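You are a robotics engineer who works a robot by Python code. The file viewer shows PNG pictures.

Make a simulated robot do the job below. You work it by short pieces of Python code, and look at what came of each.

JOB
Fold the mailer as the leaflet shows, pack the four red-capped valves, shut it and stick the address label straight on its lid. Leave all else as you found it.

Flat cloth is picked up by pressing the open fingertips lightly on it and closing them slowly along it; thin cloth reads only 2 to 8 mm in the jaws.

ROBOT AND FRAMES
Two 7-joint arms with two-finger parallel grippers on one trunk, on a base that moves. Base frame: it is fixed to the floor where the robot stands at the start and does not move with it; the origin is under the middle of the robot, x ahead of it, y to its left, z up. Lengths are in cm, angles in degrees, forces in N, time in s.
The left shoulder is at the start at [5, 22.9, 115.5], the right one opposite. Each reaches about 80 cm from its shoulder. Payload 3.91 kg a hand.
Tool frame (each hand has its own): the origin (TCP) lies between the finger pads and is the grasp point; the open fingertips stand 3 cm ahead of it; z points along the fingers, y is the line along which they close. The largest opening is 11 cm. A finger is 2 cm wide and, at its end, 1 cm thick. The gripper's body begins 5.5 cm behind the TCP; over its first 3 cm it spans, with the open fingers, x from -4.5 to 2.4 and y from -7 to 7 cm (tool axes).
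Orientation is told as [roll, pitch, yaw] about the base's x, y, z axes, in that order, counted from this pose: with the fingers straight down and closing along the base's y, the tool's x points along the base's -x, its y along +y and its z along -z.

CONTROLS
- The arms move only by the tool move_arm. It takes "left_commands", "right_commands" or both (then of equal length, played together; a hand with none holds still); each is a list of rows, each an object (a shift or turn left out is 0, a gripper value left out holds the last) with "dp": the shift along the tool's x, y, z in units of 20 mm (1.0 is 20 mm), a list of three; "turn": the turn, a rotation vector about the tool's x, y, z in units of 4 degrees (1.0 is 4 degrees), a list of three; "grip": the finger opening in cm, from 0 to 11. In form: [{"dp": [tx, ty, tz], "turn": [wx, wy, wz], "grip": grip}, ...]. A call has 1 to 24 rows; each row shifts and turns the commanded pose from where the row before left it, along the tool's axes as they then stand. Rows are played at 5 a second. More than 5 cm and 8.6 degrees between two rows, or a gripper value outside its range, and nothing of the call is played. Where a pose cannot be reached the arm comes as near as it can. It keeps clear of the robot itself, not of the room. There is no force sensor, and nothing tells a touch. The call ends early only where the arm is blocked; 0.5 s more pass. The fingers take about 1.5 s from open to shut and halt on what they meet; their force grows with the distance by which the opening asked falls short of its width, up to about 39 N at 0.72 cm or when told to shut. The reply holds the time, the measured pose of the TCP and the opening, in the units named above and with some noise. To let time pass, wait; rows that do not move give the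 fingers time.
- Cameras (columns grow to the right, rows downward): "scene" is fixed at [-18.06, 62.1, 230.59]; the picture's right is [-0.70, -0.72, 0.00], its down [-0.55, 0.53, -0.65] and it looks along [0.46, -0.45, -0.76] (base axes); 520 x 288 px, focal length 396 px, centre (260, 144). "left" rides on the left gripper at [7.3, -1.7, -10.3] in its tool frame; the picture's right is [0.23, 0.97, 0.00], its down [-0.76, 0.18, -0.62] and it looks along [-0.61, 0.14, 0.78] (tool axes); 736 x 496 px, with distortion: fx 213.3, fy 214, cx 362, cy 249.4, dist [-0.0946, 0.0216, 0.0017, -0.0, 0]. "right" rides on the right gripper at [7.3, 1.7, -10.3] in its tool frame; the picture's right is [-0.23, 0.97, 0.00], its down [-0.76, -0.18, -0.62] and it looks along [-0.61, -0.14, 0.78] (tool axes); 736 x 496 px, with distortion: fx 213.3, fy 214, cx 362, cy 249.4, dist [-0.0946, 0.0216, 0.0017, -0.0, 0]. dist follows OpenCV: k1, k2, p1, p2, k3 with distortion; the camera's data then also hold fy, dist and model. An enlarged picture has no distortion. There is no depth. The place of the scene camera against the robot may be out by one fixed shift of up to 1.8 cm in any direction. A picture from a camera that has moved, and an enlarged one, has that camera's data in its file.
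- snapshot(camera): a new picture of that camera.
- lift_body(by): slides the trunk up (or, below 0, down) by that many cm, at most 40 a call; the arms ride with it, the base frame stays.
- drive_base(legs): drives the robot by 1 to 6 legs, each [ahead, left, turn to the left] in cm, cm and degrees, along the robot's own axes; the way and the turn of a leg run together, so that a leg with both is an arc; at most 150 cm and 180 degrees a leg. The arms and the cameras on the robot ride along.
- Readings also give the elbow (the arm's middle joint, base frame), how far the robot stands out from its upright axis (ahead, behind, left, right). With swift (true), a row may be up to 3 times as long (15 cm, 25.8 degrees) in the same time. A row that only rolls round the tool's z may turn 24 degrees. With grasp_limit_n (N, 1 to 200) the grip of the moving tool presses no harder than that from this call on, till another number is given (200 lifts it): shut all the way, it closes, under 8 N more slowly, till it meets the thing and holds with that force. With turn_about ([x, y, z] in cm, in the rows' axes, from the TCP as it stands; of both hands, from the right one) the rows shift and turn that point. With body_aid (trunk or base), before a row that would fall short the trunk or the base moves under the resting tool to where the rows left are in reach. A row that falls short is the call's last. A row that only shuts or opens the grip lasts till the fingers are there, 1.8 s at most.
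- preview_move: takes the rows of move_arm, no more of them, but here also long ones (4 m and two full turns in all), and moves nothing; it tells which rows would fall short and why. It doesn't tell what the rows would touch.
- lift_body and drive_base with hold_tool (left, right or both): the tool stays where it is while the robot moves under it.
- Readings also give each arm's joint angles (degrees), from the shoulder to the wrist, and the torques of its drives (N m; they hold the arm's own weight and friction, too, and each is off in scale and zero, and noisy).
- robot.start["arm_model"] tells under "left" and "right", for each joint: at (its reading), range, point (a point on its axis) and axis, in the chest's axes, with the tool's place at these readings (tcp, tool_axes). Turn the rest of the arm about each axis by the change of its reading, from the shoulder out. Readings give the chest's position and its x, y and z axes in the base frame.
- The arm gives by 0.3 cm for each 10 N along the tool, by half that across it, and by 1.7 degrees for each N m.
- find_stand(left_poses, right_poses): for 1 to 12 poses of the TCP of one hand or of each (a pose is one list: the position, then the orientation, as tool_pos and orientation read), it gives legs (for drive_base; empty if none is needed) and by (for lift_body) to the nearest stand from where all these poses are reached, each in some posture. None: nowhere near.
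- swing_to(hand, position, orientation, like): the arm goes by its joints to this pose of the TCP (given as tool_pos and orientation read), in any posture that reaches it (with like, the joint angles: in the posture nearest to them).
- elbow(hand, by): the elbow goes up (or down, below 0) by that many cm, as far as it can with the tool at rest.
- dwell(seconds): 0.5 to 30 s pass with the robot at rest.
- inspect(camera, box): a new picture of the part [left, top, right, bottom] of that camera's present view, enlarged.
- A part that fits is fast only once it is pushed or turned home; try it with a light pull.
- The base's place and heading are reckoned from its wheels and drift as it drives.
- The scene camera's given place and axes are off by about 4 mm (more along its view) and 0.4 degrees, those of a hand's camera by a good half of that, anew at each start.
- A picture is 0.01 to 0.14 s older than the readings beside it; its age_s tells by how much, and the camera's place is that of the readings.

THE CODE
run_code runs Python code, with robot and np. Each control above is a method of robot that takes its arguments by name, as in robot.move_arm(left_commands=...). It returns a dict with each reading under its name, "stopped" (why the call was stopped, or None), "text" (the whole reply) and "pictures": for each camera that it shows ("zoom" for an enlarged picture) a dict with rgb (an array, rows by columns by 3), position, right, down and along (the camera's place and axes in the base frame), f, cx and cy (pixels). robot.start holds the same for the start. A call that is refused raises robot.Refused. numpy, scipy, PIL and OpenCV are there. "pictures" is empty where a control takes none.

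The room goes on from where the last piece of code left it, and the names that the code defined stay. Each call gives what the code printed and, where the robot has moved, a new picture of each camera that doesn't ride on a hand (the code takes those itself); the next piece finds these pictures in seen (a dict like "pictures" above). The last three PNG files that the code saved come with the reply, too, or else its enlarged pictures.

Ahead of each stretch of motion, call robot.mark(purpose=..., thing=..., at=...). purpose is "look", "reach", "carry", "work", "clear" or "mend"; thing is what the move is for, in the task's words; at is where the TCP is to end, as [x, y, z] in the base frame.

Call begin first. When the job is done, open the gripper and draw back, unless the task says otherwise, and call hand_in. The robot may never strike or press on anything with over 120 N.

Request:
begin()

```text
The code runs in /workdir/runs/start0.
t: 0.0
left_tool_pos: [41.48, -3.1, 107.7]
left_orientation: [-0.1, 0.0, 0.1]
left_finger_gap: 10.95
left_joint angles: [86.9, 5.1, -65.6, 89.2, 86.2, -114.1, 82.6]
left_joint torques: [13.34, -0.5, 5.99, 0.04, 0.06, 0.06, 0.0]
left_elbow: [35.73, 23.82, 114.41]
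right_tool_pos: [33.38, -34.62, 106.73]
right_orientation: [0.0, 0.0, 0.0]
right_finger_gap: 11.0
right_joint angles: [-8.7, 111.5, 19.0, 123.6, -67.1, 86.0, -142.0]
right_joint torques: [4.98, 9.08, 5.21, -2.23, 0.04, 0.02, -0.06]
right_elbow: [8.68, -51.39, 126.89]
trunk travel left (down, up): [-37.5, 12.8]
robot x, y, heading: [0.15, -0.14, -0.2]
stands out: [46.0, 29.5, 30.0, 58.8]
chest position: [0.04, -0.15, 115.53]
chest axes: [[1.0, 0.0, 0.0], [0.0, 1.0, 0.0], [0.0, 0.0, 1.0]]
at 0 s; pictures: scene
```

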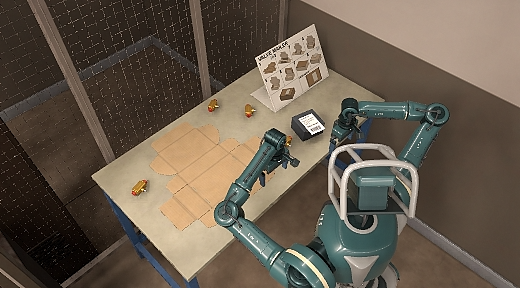

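```python
from PIL import Image
import json
print(robot.start.keys())
def save(p,name,scale=1):
    im=Image.fromarray(p['rgb'])
    if scale!=1: im=im.resize((int(im.width*scale),int(im.height*scale)),Image.LANCZOS)
    im.save(name)
r=robot.inspect(camera='scene',box=[245,15,345,120]); z1=r['pictures']['zoom']; print(z1['rgb'].shape,{k:v for k,v in z1.items() if k!='rgb'}); save(z1,'leaf.png')
L=robot.snapshot(camera='left')['pictures']['left']; save(L,'l.png',1.5)
R=robot.snapshot(camera='right')['pictures']['right']; save(R,'r.png',1.5)
print({k:v for k,v in L.items() if k!='rgb'})
print(robot.start['arm_model'])
```

```text
dict_keys(['stopped', 'text', 't', 'left_tool_pos', 'left_orientation', 'left_finger_gap', 'left_joint angles', 'left_joint torques', 'left_elbow', 'right_tool_pos', 'right_orientation', 'right_finger_gap', 'right_joint angles', 'right_joint torques', 'right_elbow', 'trunk travel left (down, up)', 'robot x, y, heading', 'stands out', 'chest position', 'chest axes', 'pictures', 'arm_model'])
(288, 520, 3) {'position': array([-18.06,  62.1 , 230.59]), 'right': array([-0.6983, -0.7158,  0.    ]), 'down': array([-0.5465,  0.5331, -0.6458]), 'along': array([ 0.4623, -0.451 , -0.7635]), 'f': 1085.2, 'cx': 164.0, 'cy': 353.8, 'age_s': 0.036}
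{'position': array([ 34.23,  -4.79, 117.83]), 'right': array([-2.264e-01,  9.740e-01,  5.000e-04]), 'down': array([0.7615, 0.1767, 0.6237]), 'along': array([ 0.6074,  0.1416, -0.7817]), 'f': 213.3, 'cx': 362.0, 'cy': 249.4, 'fy': 214.0, 'dist': array([-0.0946,  0.0216,  0.0017, -0.    ,  0.    ]), 'model': 'radial', 'age_s': 0.046}
{'left': {'at': [86.86, 5.12, -65.55, 89.24, 86.23, -114.08, 82.64], 'range': [[-66.0, 170.0], [-23.0, 147.0], [-147.0, 147.0], [2.0, 144.0], [-164.0, 164.0], [-115.0, 115.0], [-172.0, 172.0]], 'point': [[5.0, 16.46, 0.0], [5.0, 22.9, 0.0], [14.25, 23.73, -0.51], [36.04, 23.86, -0.87], [39.15, 15.37, 2.92], [41.53, -3.11, 11.25], [41.53, -3.11, 5.75]], 'axis': [[0.0, -1.0, 0.0], [0.0548, 0.0, 0.9985], [-0.9945, -0.0893, 0.0546], [-0.013, -0.4122, -0.911], [-0.117, 0.9054, -0.408], [-0.9918, -0.1281, 0.0], [0.0, 0.0001, 1.0]], 'slides': [False, False, False, False, False, False, False], 'tcp': [41.53, -3.11, -7.75], 'tool_axes': [[-1.0, -0.0001, 0.0], [-0.0001, 1.0, -0.0001], [0.0, -0.0001, -1.0]]}, 'right': {'at': [-8.66, 111.51, 18.98, 123.56, -67.07, 86.0, -142.04], 'range': [[-66.0, 170.0], [-23.0, 147.0], [-147.0, 147.0], [2.0, 144.0], [-164.0, 164.0], [-115.0, 115.0], [-172.0, 172.0]], 'point': [[5.0, -16.46, 0.0], [5.0, -22.9, 0.0], [5.51, -31.55, 3.37], [8.67, -51.5, 11.55], [17.4, -47.03, 11.66], [33.44, -34.51, 10.24], [33.44, -34.51, 4.74]], 'axis': [[0.0, -1.0, 0.0], [-0.9886, 0.0, 0.1506], [0.0552, -0.9304, 0.3624], [-0.1891, 0.3467, 0.9187], [0.7865, 0.6137, -0.0697], [-0.6151, 0.7884, 0.0], [0.0001, 0.0, -1.0]], 'slides': [False, False, False, False, False, False, False], 'tcp': [33.44, -34.51, -8.76], 'tool_axes': [[-1.0, 0.0, -0.0001], [0.0, 1.0, 0.0], [0.0001, 0.0, -1.0]]}}
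at 0 s; pictures: leaf.png, l.png, r.png
```

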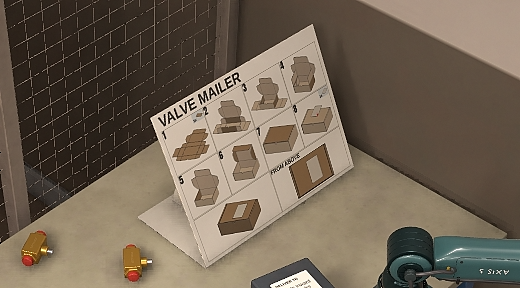

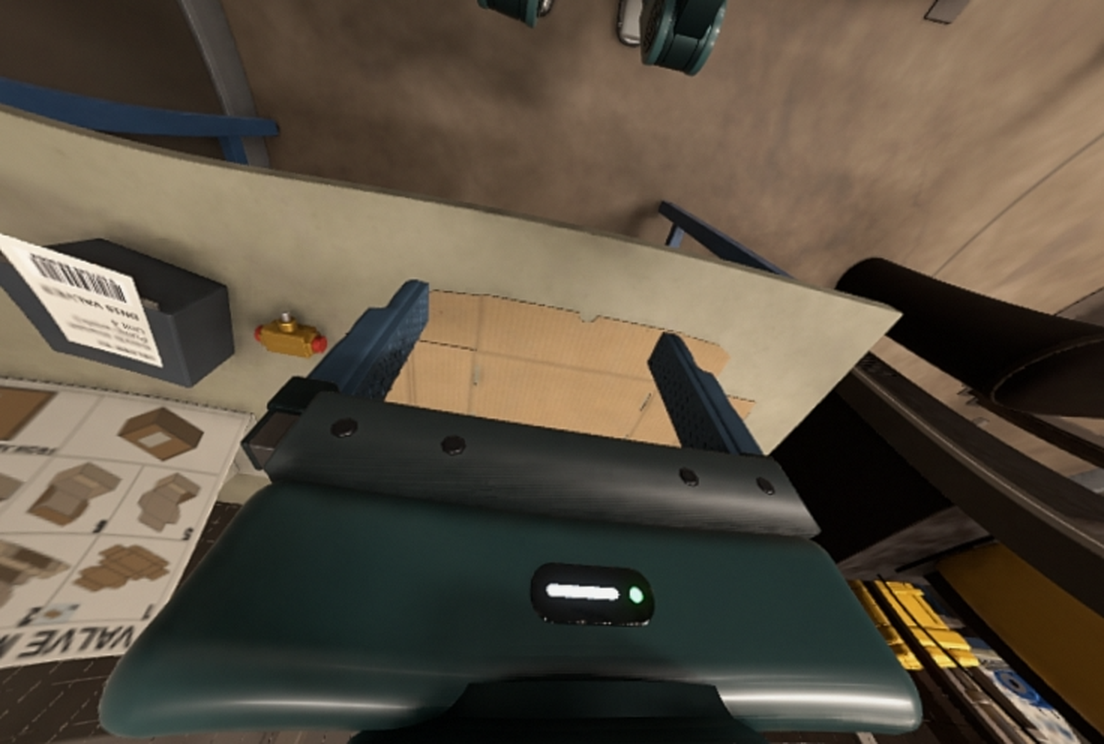

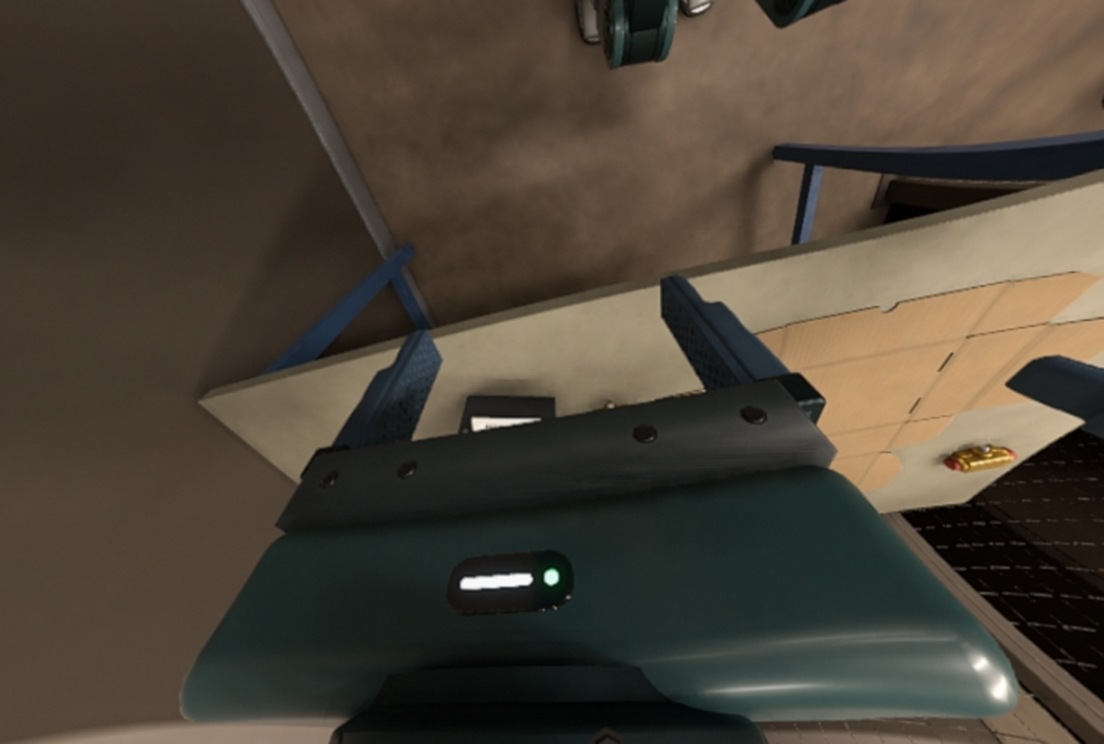

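```python
def zoom(cam,box,name=None,scale=2):
    z=robot.inspect(camera=cam,box=box)['pictures']['zoom']
    if name: save(z,name,scale)
    return z
z1=zoom('scene',[255,22,335,72],'a.png',2.5)
z2=zoom('scene',[260,62,340,112],'b.png',2.5)
z3=zoom('left',[0,250,180,450],'c.png',2)
print(z1['f'],z3['f'],z3['rgb'].shape)
```

```text
2278.9 479.8 (499, 736, 3)
at 0 s; pictures: a.png, b.png, c.png
```

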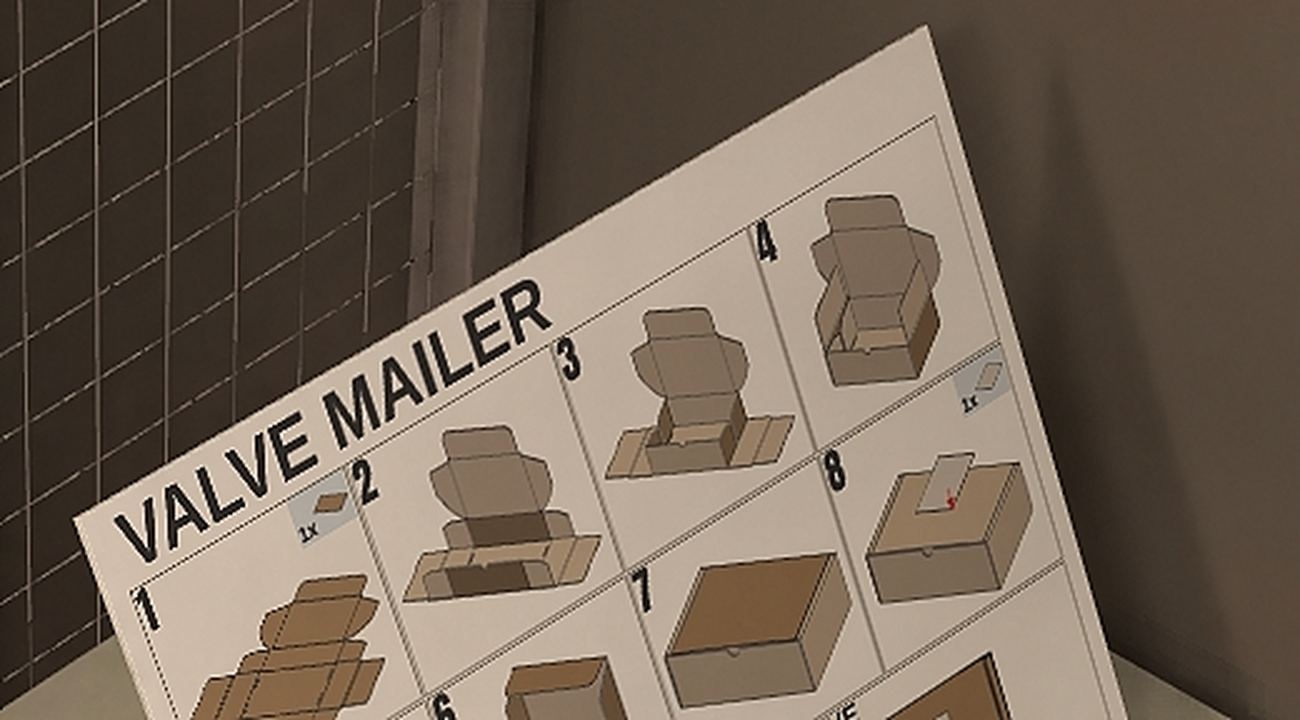

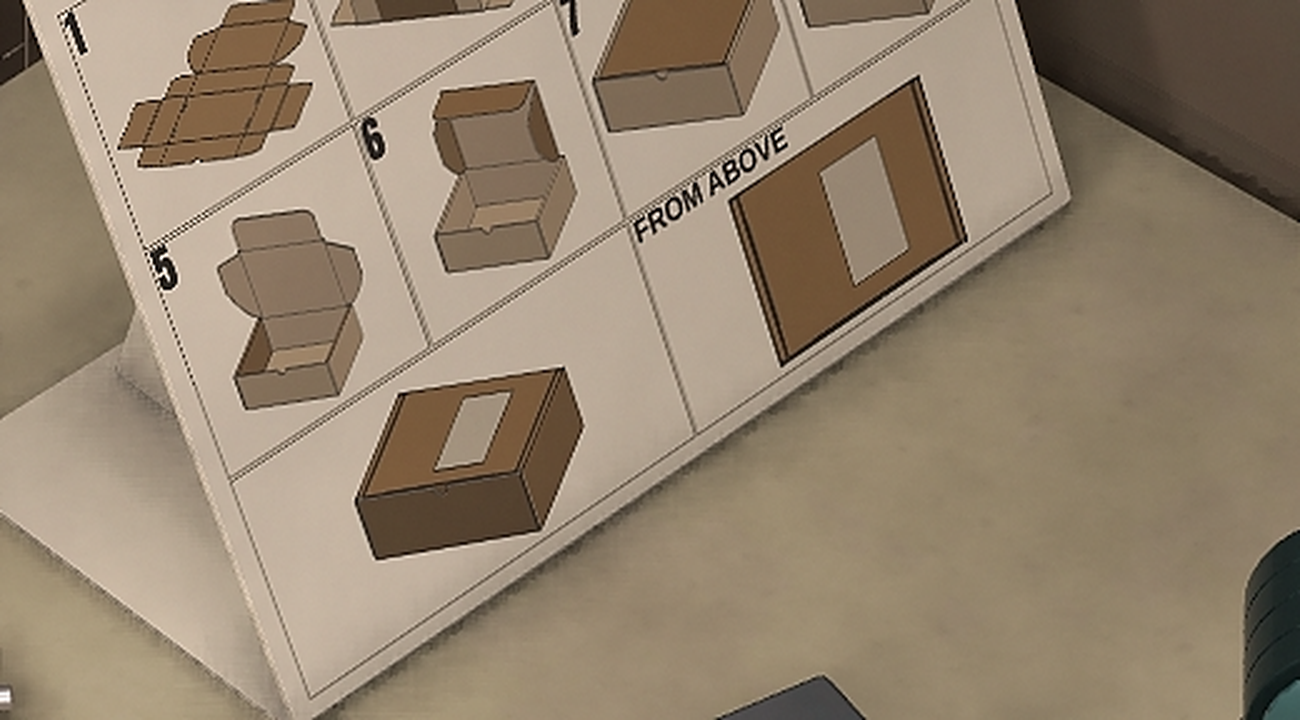

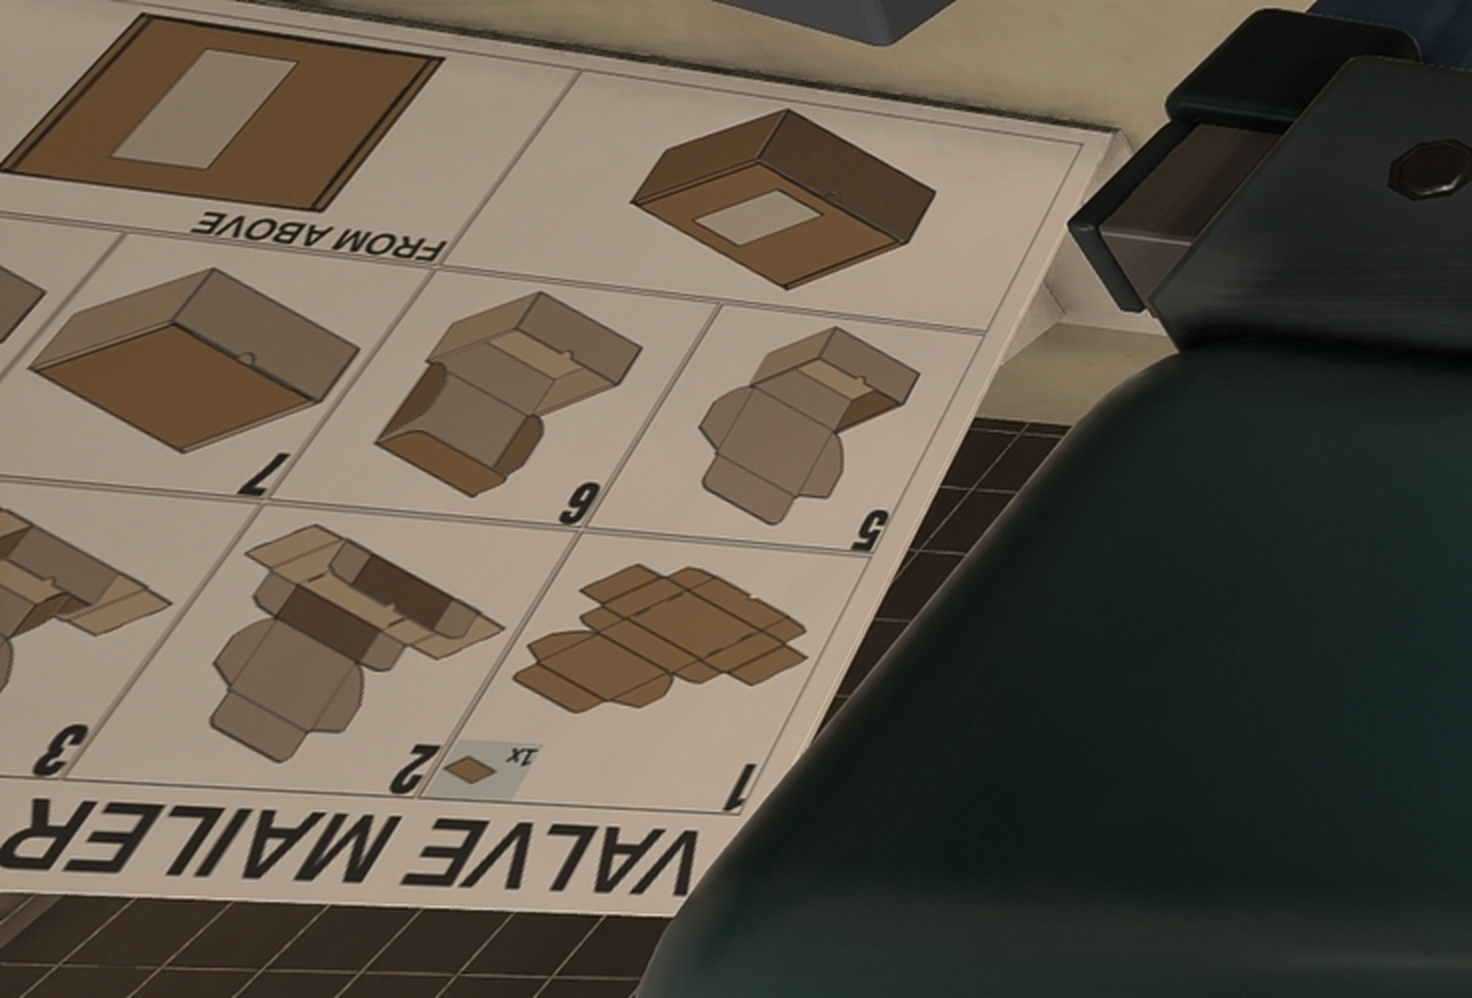

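```python
z4=zoom('scene',[125,110,285,240],'a.png',2.5)
z5=zoom('scene',[268,42,312,72],'b.png',2.5)
z6=zoom('scene',[255,60,300,98],'c.png',2.5)
```

```text
at 0 s; pictures: a.png, b.png, c.png
```

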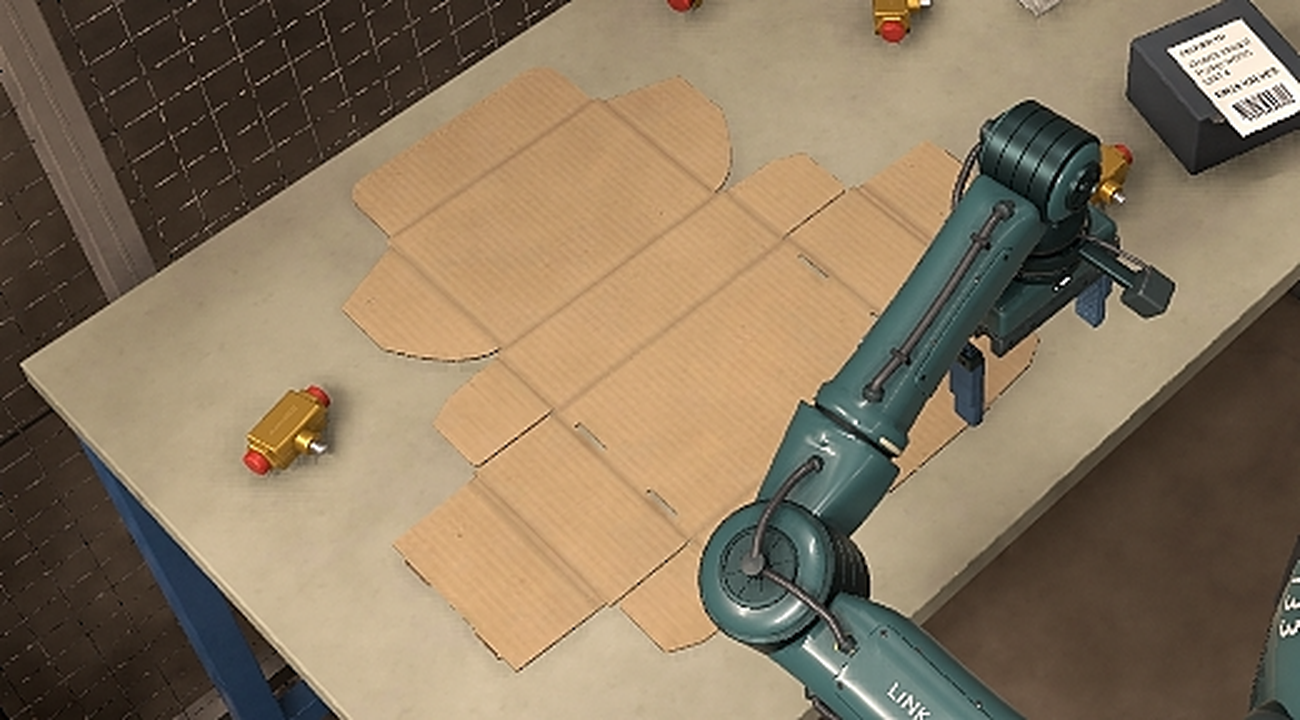

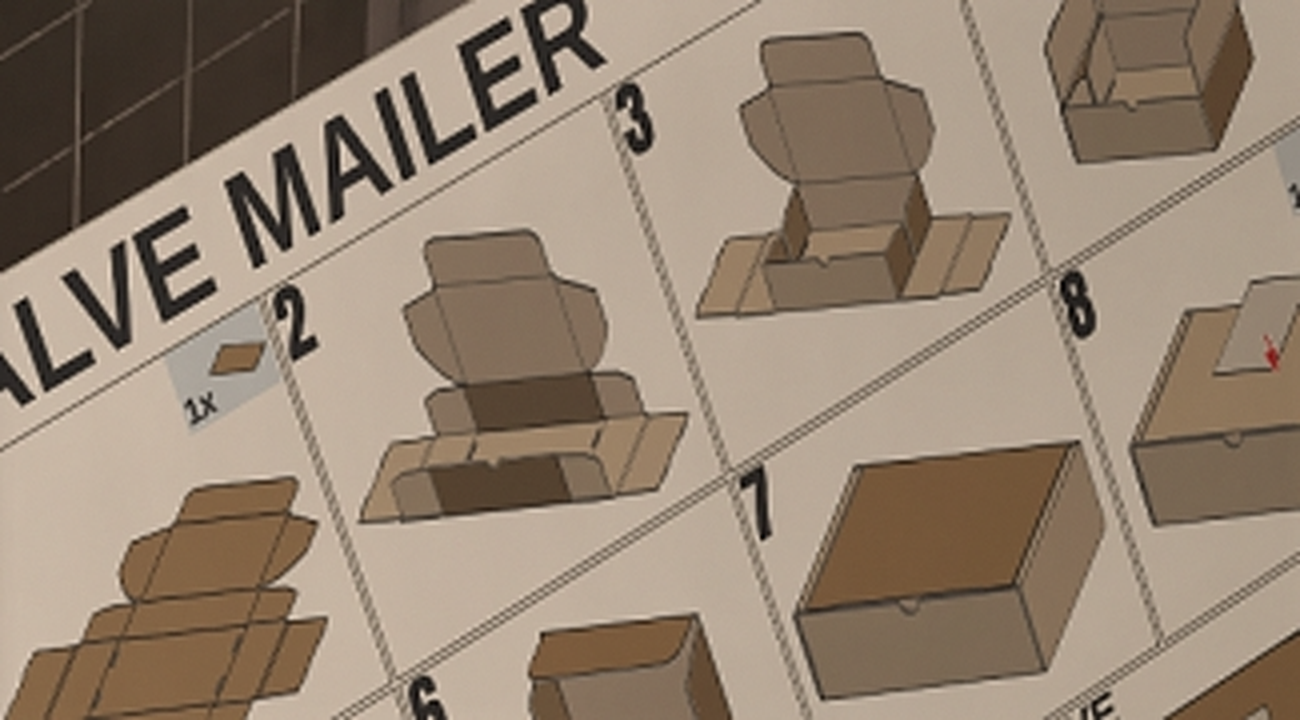

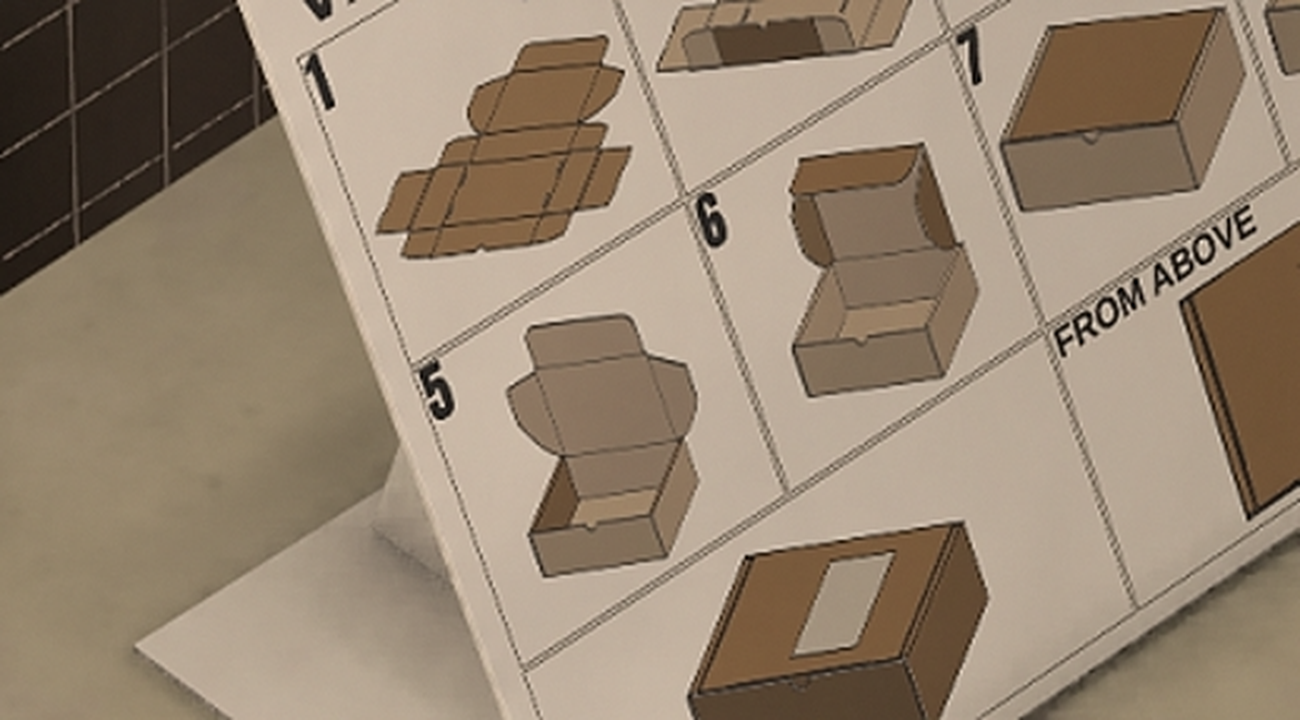

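```python
import cv2
from scipy.spatial.transform import Rotation as Rot
def Kof(p): return np.array([[p['f'],0,p['cx']],[0,p.get('fy',p['f']),p['cy']],[0,0,1.]])
def Rcam(p): return np.array([p['right'],p['down'],p['along']],float)
def ray(p,u,v):
    d=p.get('dist',None)
    if d is not None:
        xy=cv2.undistortPointsIter(np.array([[[u,v]]],float),Kof(p),np.array(d,float),None,None,(3,100,1e-9))[0,0]
    else: xy=np.array([(u-p['cx'])/p['f'],(v-p['cy'])/p.get('fy',p['f'])])
    w=Rcam(p).T@np.array([xy[0],xy[1],1]); return np.array(p['position'],float),w/np.linalg.norm(w)
def onz(p,u,v,z):
    o,w=ray(p,u,v); return o+w*(z-o[2])/w[2]
def proj(p,P):
    P=np.atleast_2d(np.array(P,float)); c=(P-np.array(p['position']))@Rcam(p).T
    x=c[:,0]/c[:,2]; y=c[:,1]/c[:,2]
    d=p.get('dist',None)
    if d is not None:
        r2=x*x+y*y; k=1+d[0]*r2+d[1]*r2*r2+d[4]*r2**3
        x,y=x*k+2*d[2]*x*y+d[3]*(r2+2*x*x), y*k+d[2]*(r2+2*y*y)+2*d[3]*x*y
    uv=np.stack([x*p['f']+p['cx'],y*p.get('fy',p['f'])+p['cy']],1)
    uv[c[:,2]<=0]=-1e4
    return uv
def tri(*obs):
    A=np.zeros((3,3));b=np.zeros(3);rs=[]
    for p,u,v in obs:
        o,w=ray(p,u,v);M=np.eye(3)-np.outer(w,w);A+=M;b+=M@o;rs.append((o,M))
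    X=np.linalg.solve(A,b); return X.round(2),[round(float(np.linalg.norm(M@(X-o))),2) for o,M in rs]
def topview(p,z,x0,x1,y0,y1,s=15,grid=5):
    # up = +x, left = +y
    xs=np.arange(x1,x0,-1/s); ys=np.arange(y1,y0,-1/s)
    X,Y=np.meshgrid(xs,ys,indexing='ij'); P=np.stack([X.ravel(),Y.ravel(),np.full(X.size,z)],1)
    uv=proj(p,P).astype(np.float32).reshape(X.shape+(2,))
    im=cv2.remap(np.ascontiguousarray(p['rgb']),uv[...,0],uv[...,1],cv2.INTER_CUBIC)
    if grid:
        for x in np.arange(np.ceil(x0/grid)*grid,x1,grid):
            r=int(round((x1-x)*s)); cv2.putText(im,'%g'%x,(2,r-2),0,0.45,(0,0,255),1)
            for y in np.arange(np.ceil(y0/grid)*grid,y1,grid):
                c=int(round((y1-y)*s)); cv2.drawMarker(im,(c,r),(0,0,255),cv2.MARKER_CROSS,6,1)
        for y in np.arange(np.ceil(y0/grid)*grid,y1,grid):
            c=int(round((y1-y)*s)); cv2.putText(im,'%g'%y,(c+2,12),0,0.45,(0,0,255),1)
    return im
zl=zoom('left',[260,160,520,310],'a.png',2)
zr=zoom('right',[490,160,736,340],'b.png',2)
zs=zoom('scene',[160,165,240,235],'c.png',2.5)
```

```text
at 0 s; pictures: a.png, b.png, c.png
```

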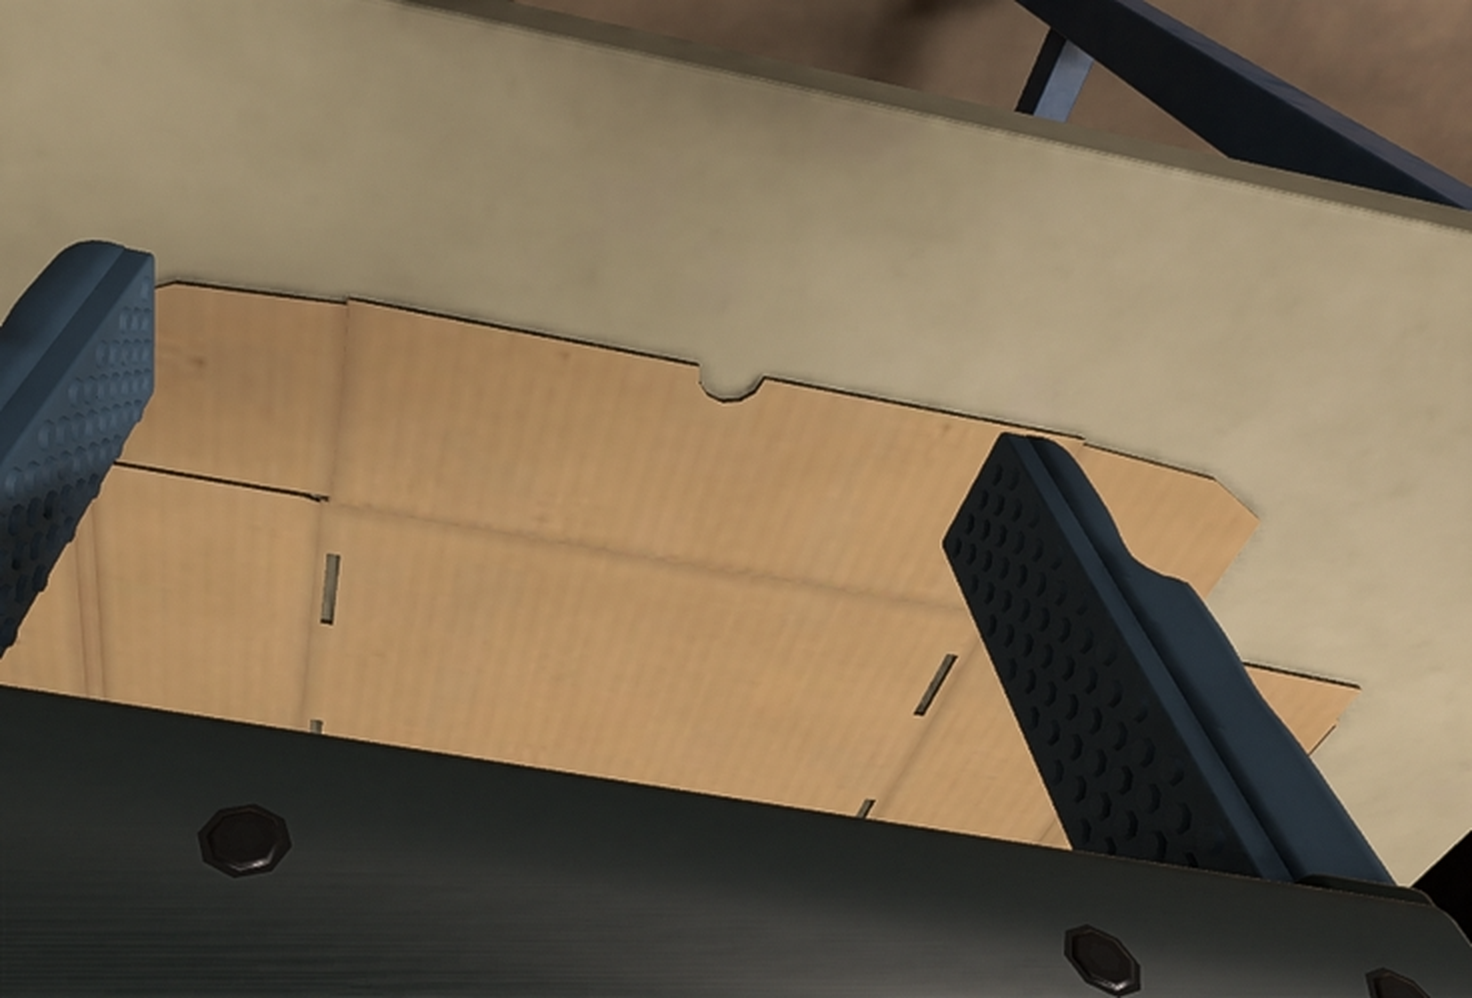

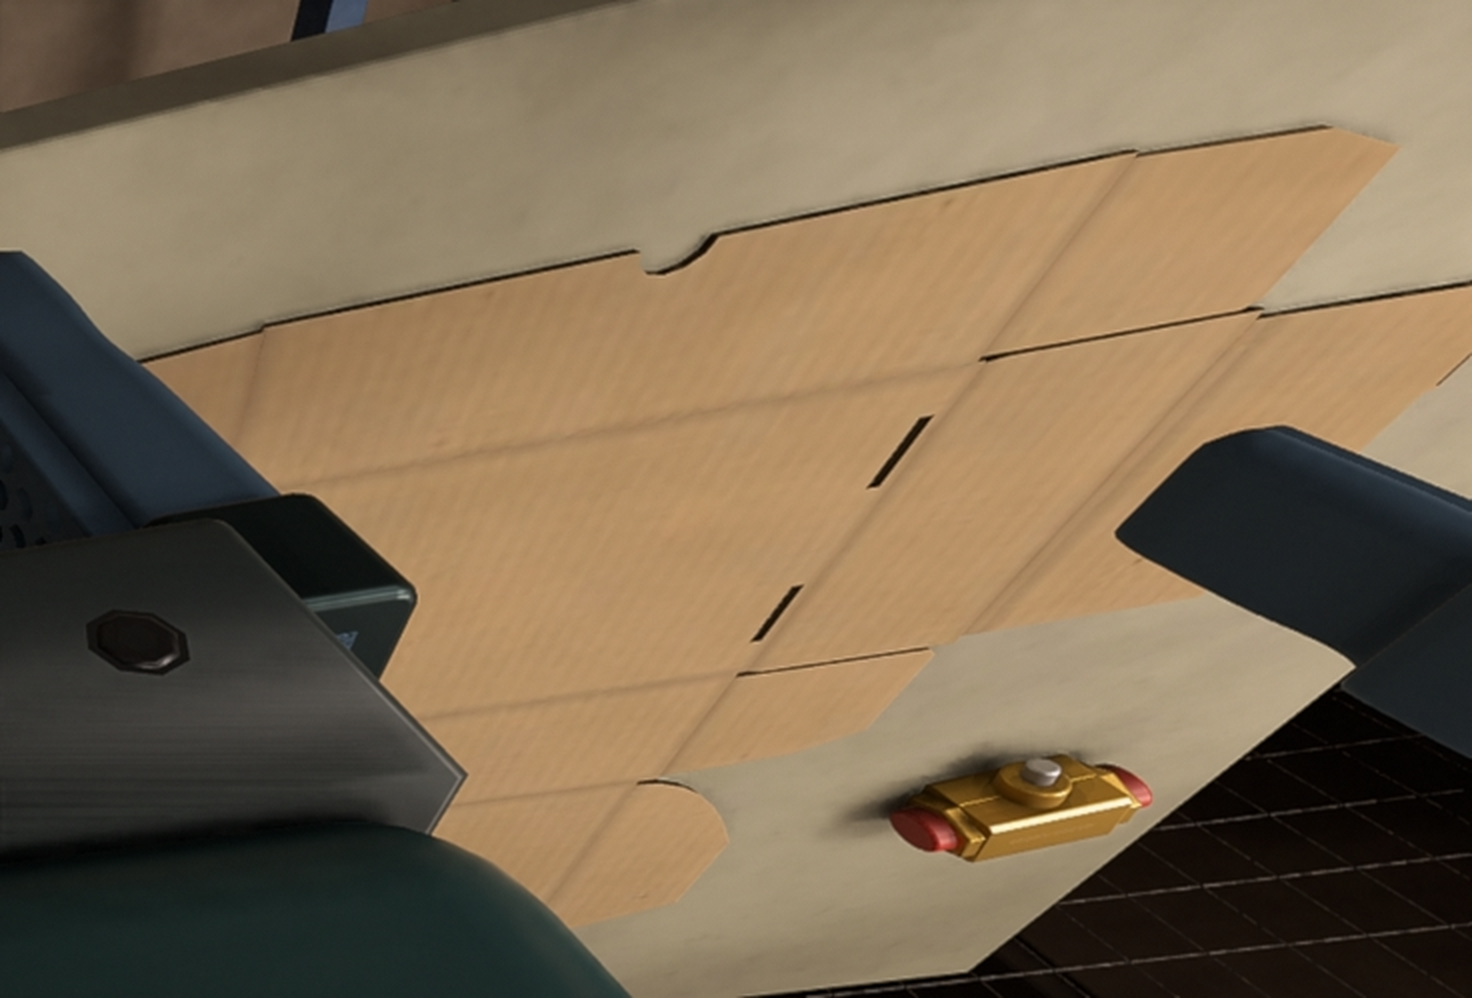

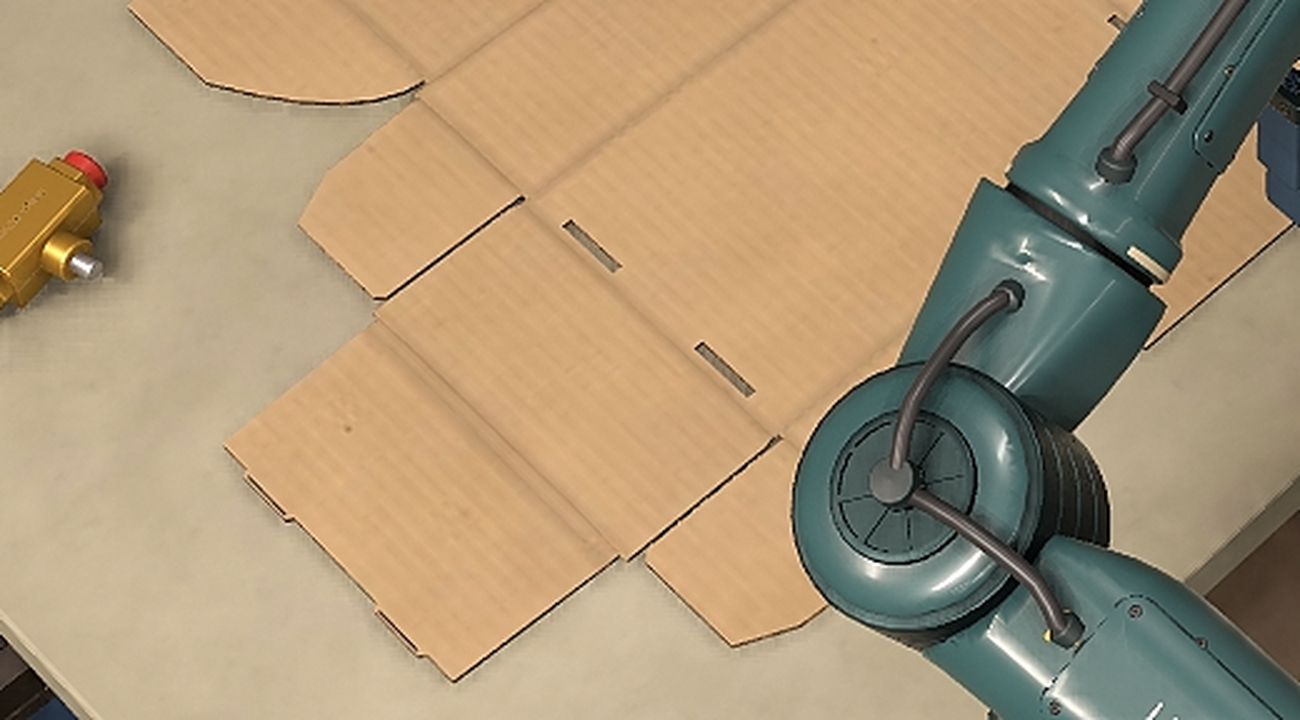

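```python
pts={'slotn':((952,656),(926,417),(750,393)),'slotf':((920,714),(874,487),(700,346)),
'ear1':((1214,479),(1327,127),(803,624)),'ear2':((1259,518),(1397,148),(734,646)),
'n1':((699,364),(638,251),None),'n2':((765,377),(717,235),None),'fwR':((348,297),(264,326),None),'fwL':((1084,438),(1137,151),None),
'innerL':((1360,688),None,(455,681)),'slot2n':((868,801),(797,587),(617,269))}
for k,(a,b,c) in pts.items():
    o=[]
    if a:o.append((zl,a[0]/2,a[1]/2))
    if b:o.append((zr,b[0]/2,b[1]/2))
    s=''
    if a and b: s+='LR '+str(tri(*o))
    if c: s+=' LS '+str(tri(o[0],(zs,c[0]/2.5,c[1]/2.5)))
    print(k,s)
```

```text
slotn LR (array([60.32, 16.82, 84.45]), [0.07, 0.07]) LS (array([59.54, 15.51, 86.65]), [0.83, 0.83])
slotf LR (array([63.65, 16.94, 84.44]), [0.11, 0.11]) LS (array([62.72, 15.6 , 86.61]), [0.87, 0.87])
ear1 LR (array([50.66, 22.27, 84.27]), [0.09, 0.09]) LS (array([50.11, 20.57, 86.66]), [0.64, 0.64])
ear2 LR (array([51.75, 24.63, 84.46]), [0.15, 0.15]) LS (array([51.3 , 23.1 , 86.49]), [0.68, 0.68])
n1 LR (array([50.37,  3.32, 84.45]), [0.09, 0.09])
n2 LR (array([50.32,  5.56, 84.46]), [0.08, 0.08])
fwR LR (array([50.59, -8.02, 84.51]), [0.08, 0.08])
fwL LR (array([50.11, 16.9 , 84.42]), [0.1, 0.1])
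innerL  LS (array([57.77, 31.89, 86.23]), [0.76, 0.76])
slot2n LR (array([69.  , 16.85, 84.58]), [0.07, 0.07]) LS (array([68.26, 15.71, 86.36]), [0.9, 0.9])
at 0 s; pictures: none, as the robot has not moved
```

```python
from scipy.optimize import least_squares
X=[];U=[]
for k in ['slotn','slotf','ear1','ear2','slot2n']:
    a,b,c=pts[k]; X.append(tri((zl,a[0]/2,a[1]/2),(zr,b[0]/2,b[1]/2))[0]); U.append(np.array(c)/2.5)
X=np.array(X);U=np.array(U)
def shifted(p,s):
    q=dict(p); q['position']=np.array(p['position'])+s; return q
f=lambda s: np.r_[(proj(shifted(zs,s),X)-U).ravel(), s*1.0]
sol=least_squares(f,np.zeros(3)); SH=sol.x; print(SH,np.linalg.norm(SH),sol.fun.round(1))
S0=zoom('scene',[80,50,390,288])
a=topview(shifted(z4,SH),84.4,40,110,-35,45,s=14)
Image.fromarray(a).save('a.png')
b=topview(L,84.4,35,90,-45,45,s=14); Image.fromarray(b).save('b.png')
c=topview(shifted(S0,SH),84.4,25,125,-75,60,s=9); Image.fromarray(c).save('c.png')
```

```text
[-0.90437669  2.08324239 -0.74584116] 2.39041316303763 [ 0.2  0.2 -1.   0.2 -1.1  1.3  1.  -0.6  0.8 -1.  -0.9  2.1 -0.7]
at 0 s; pictures: a.png, b.png, c.png
```

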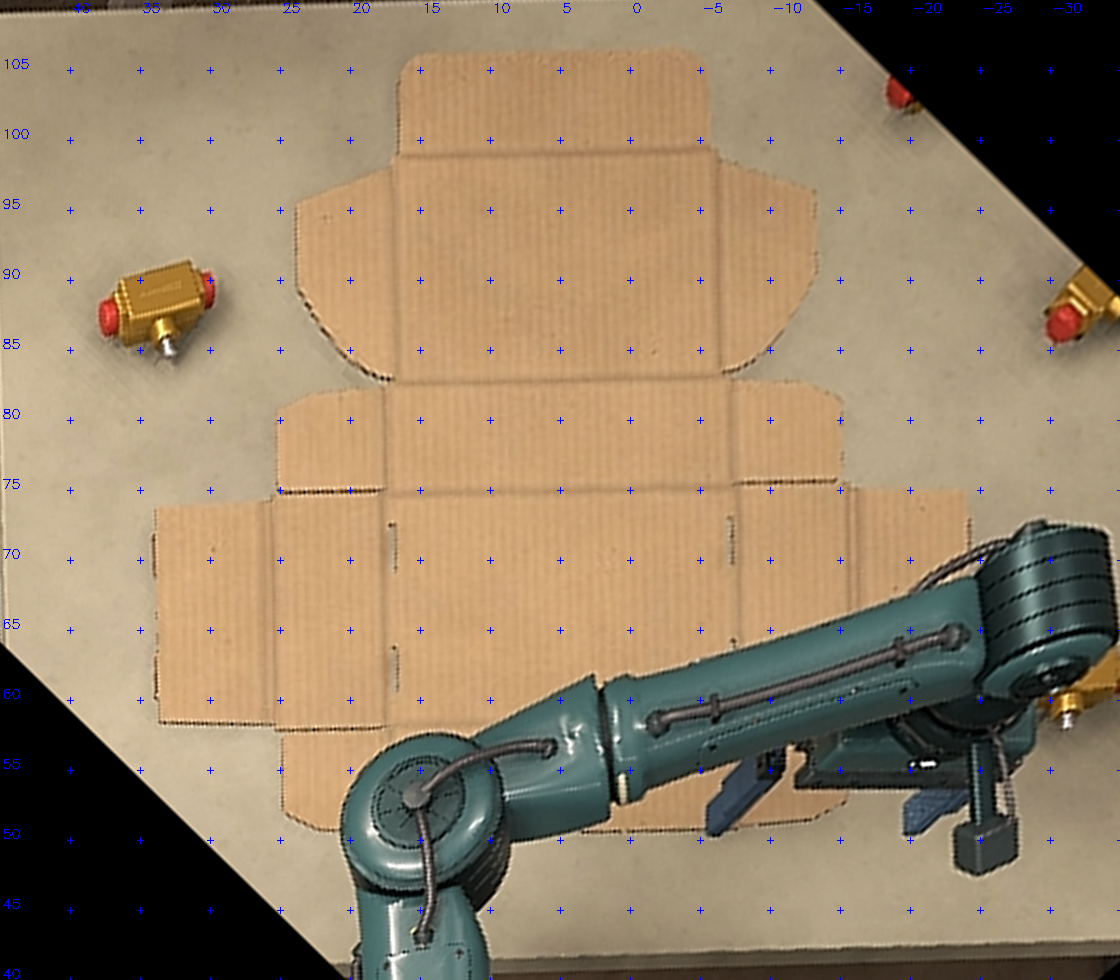

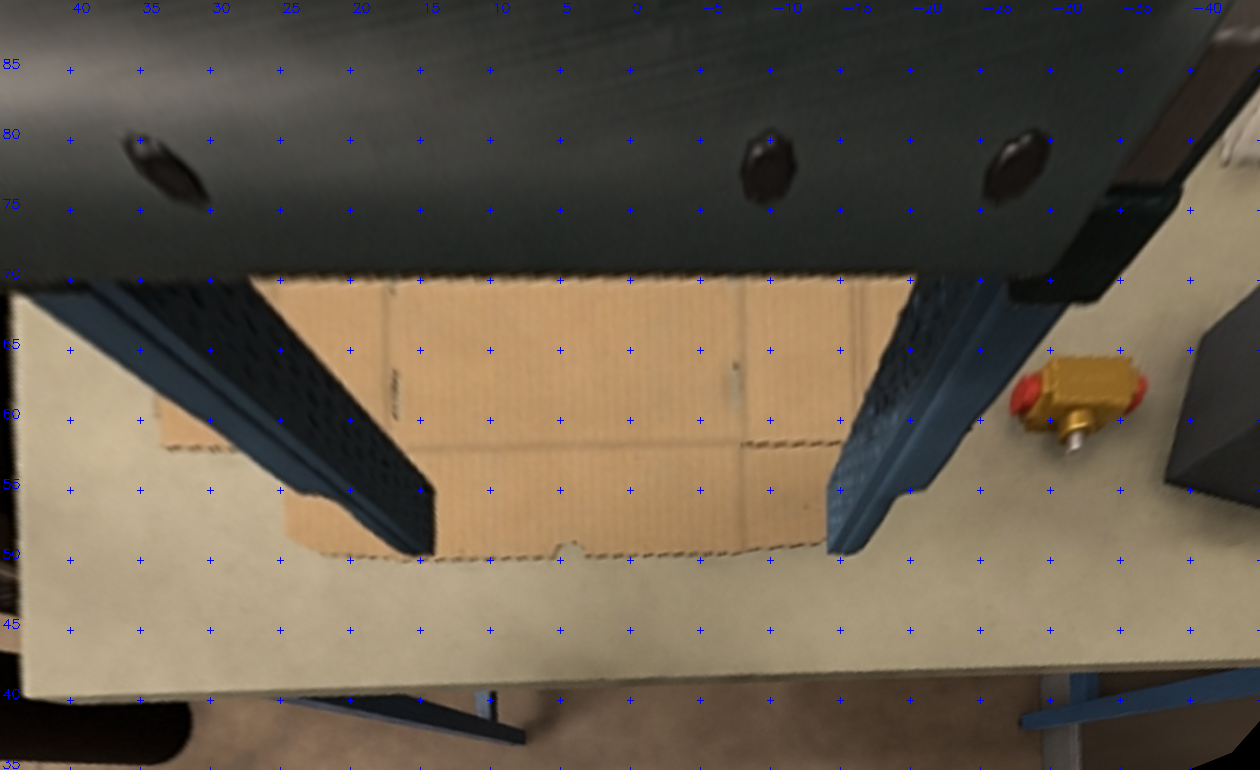

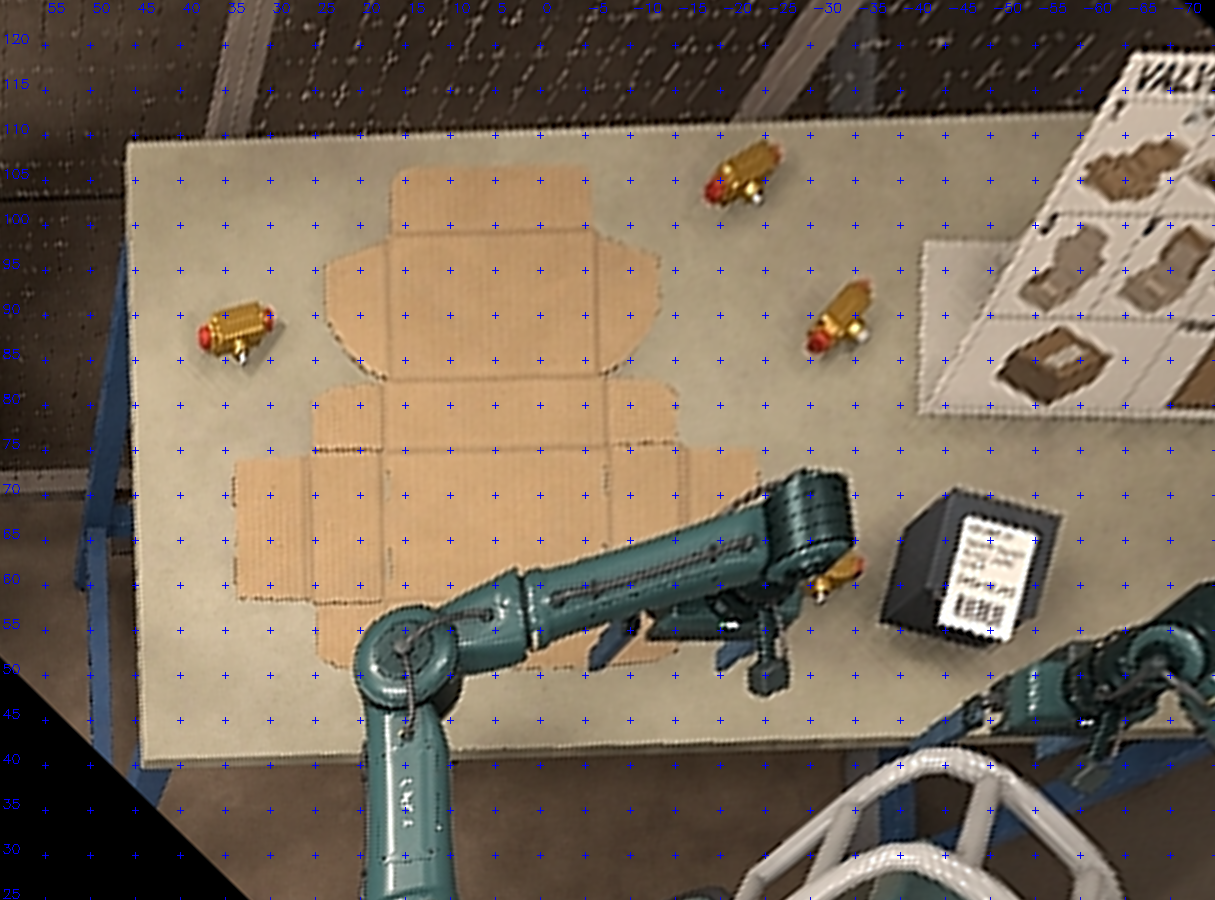

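```python
z7=zoom('scene',[140,115,226,175],'a.png',2.5)
z8=zoom('scene',[250,102,336,178],'b.png',2.5)
z9=zoom('left',[0,130,240,280],'c.png',2)
```

```text
at 0 s; pictures: a.png, b.png, c.png
```

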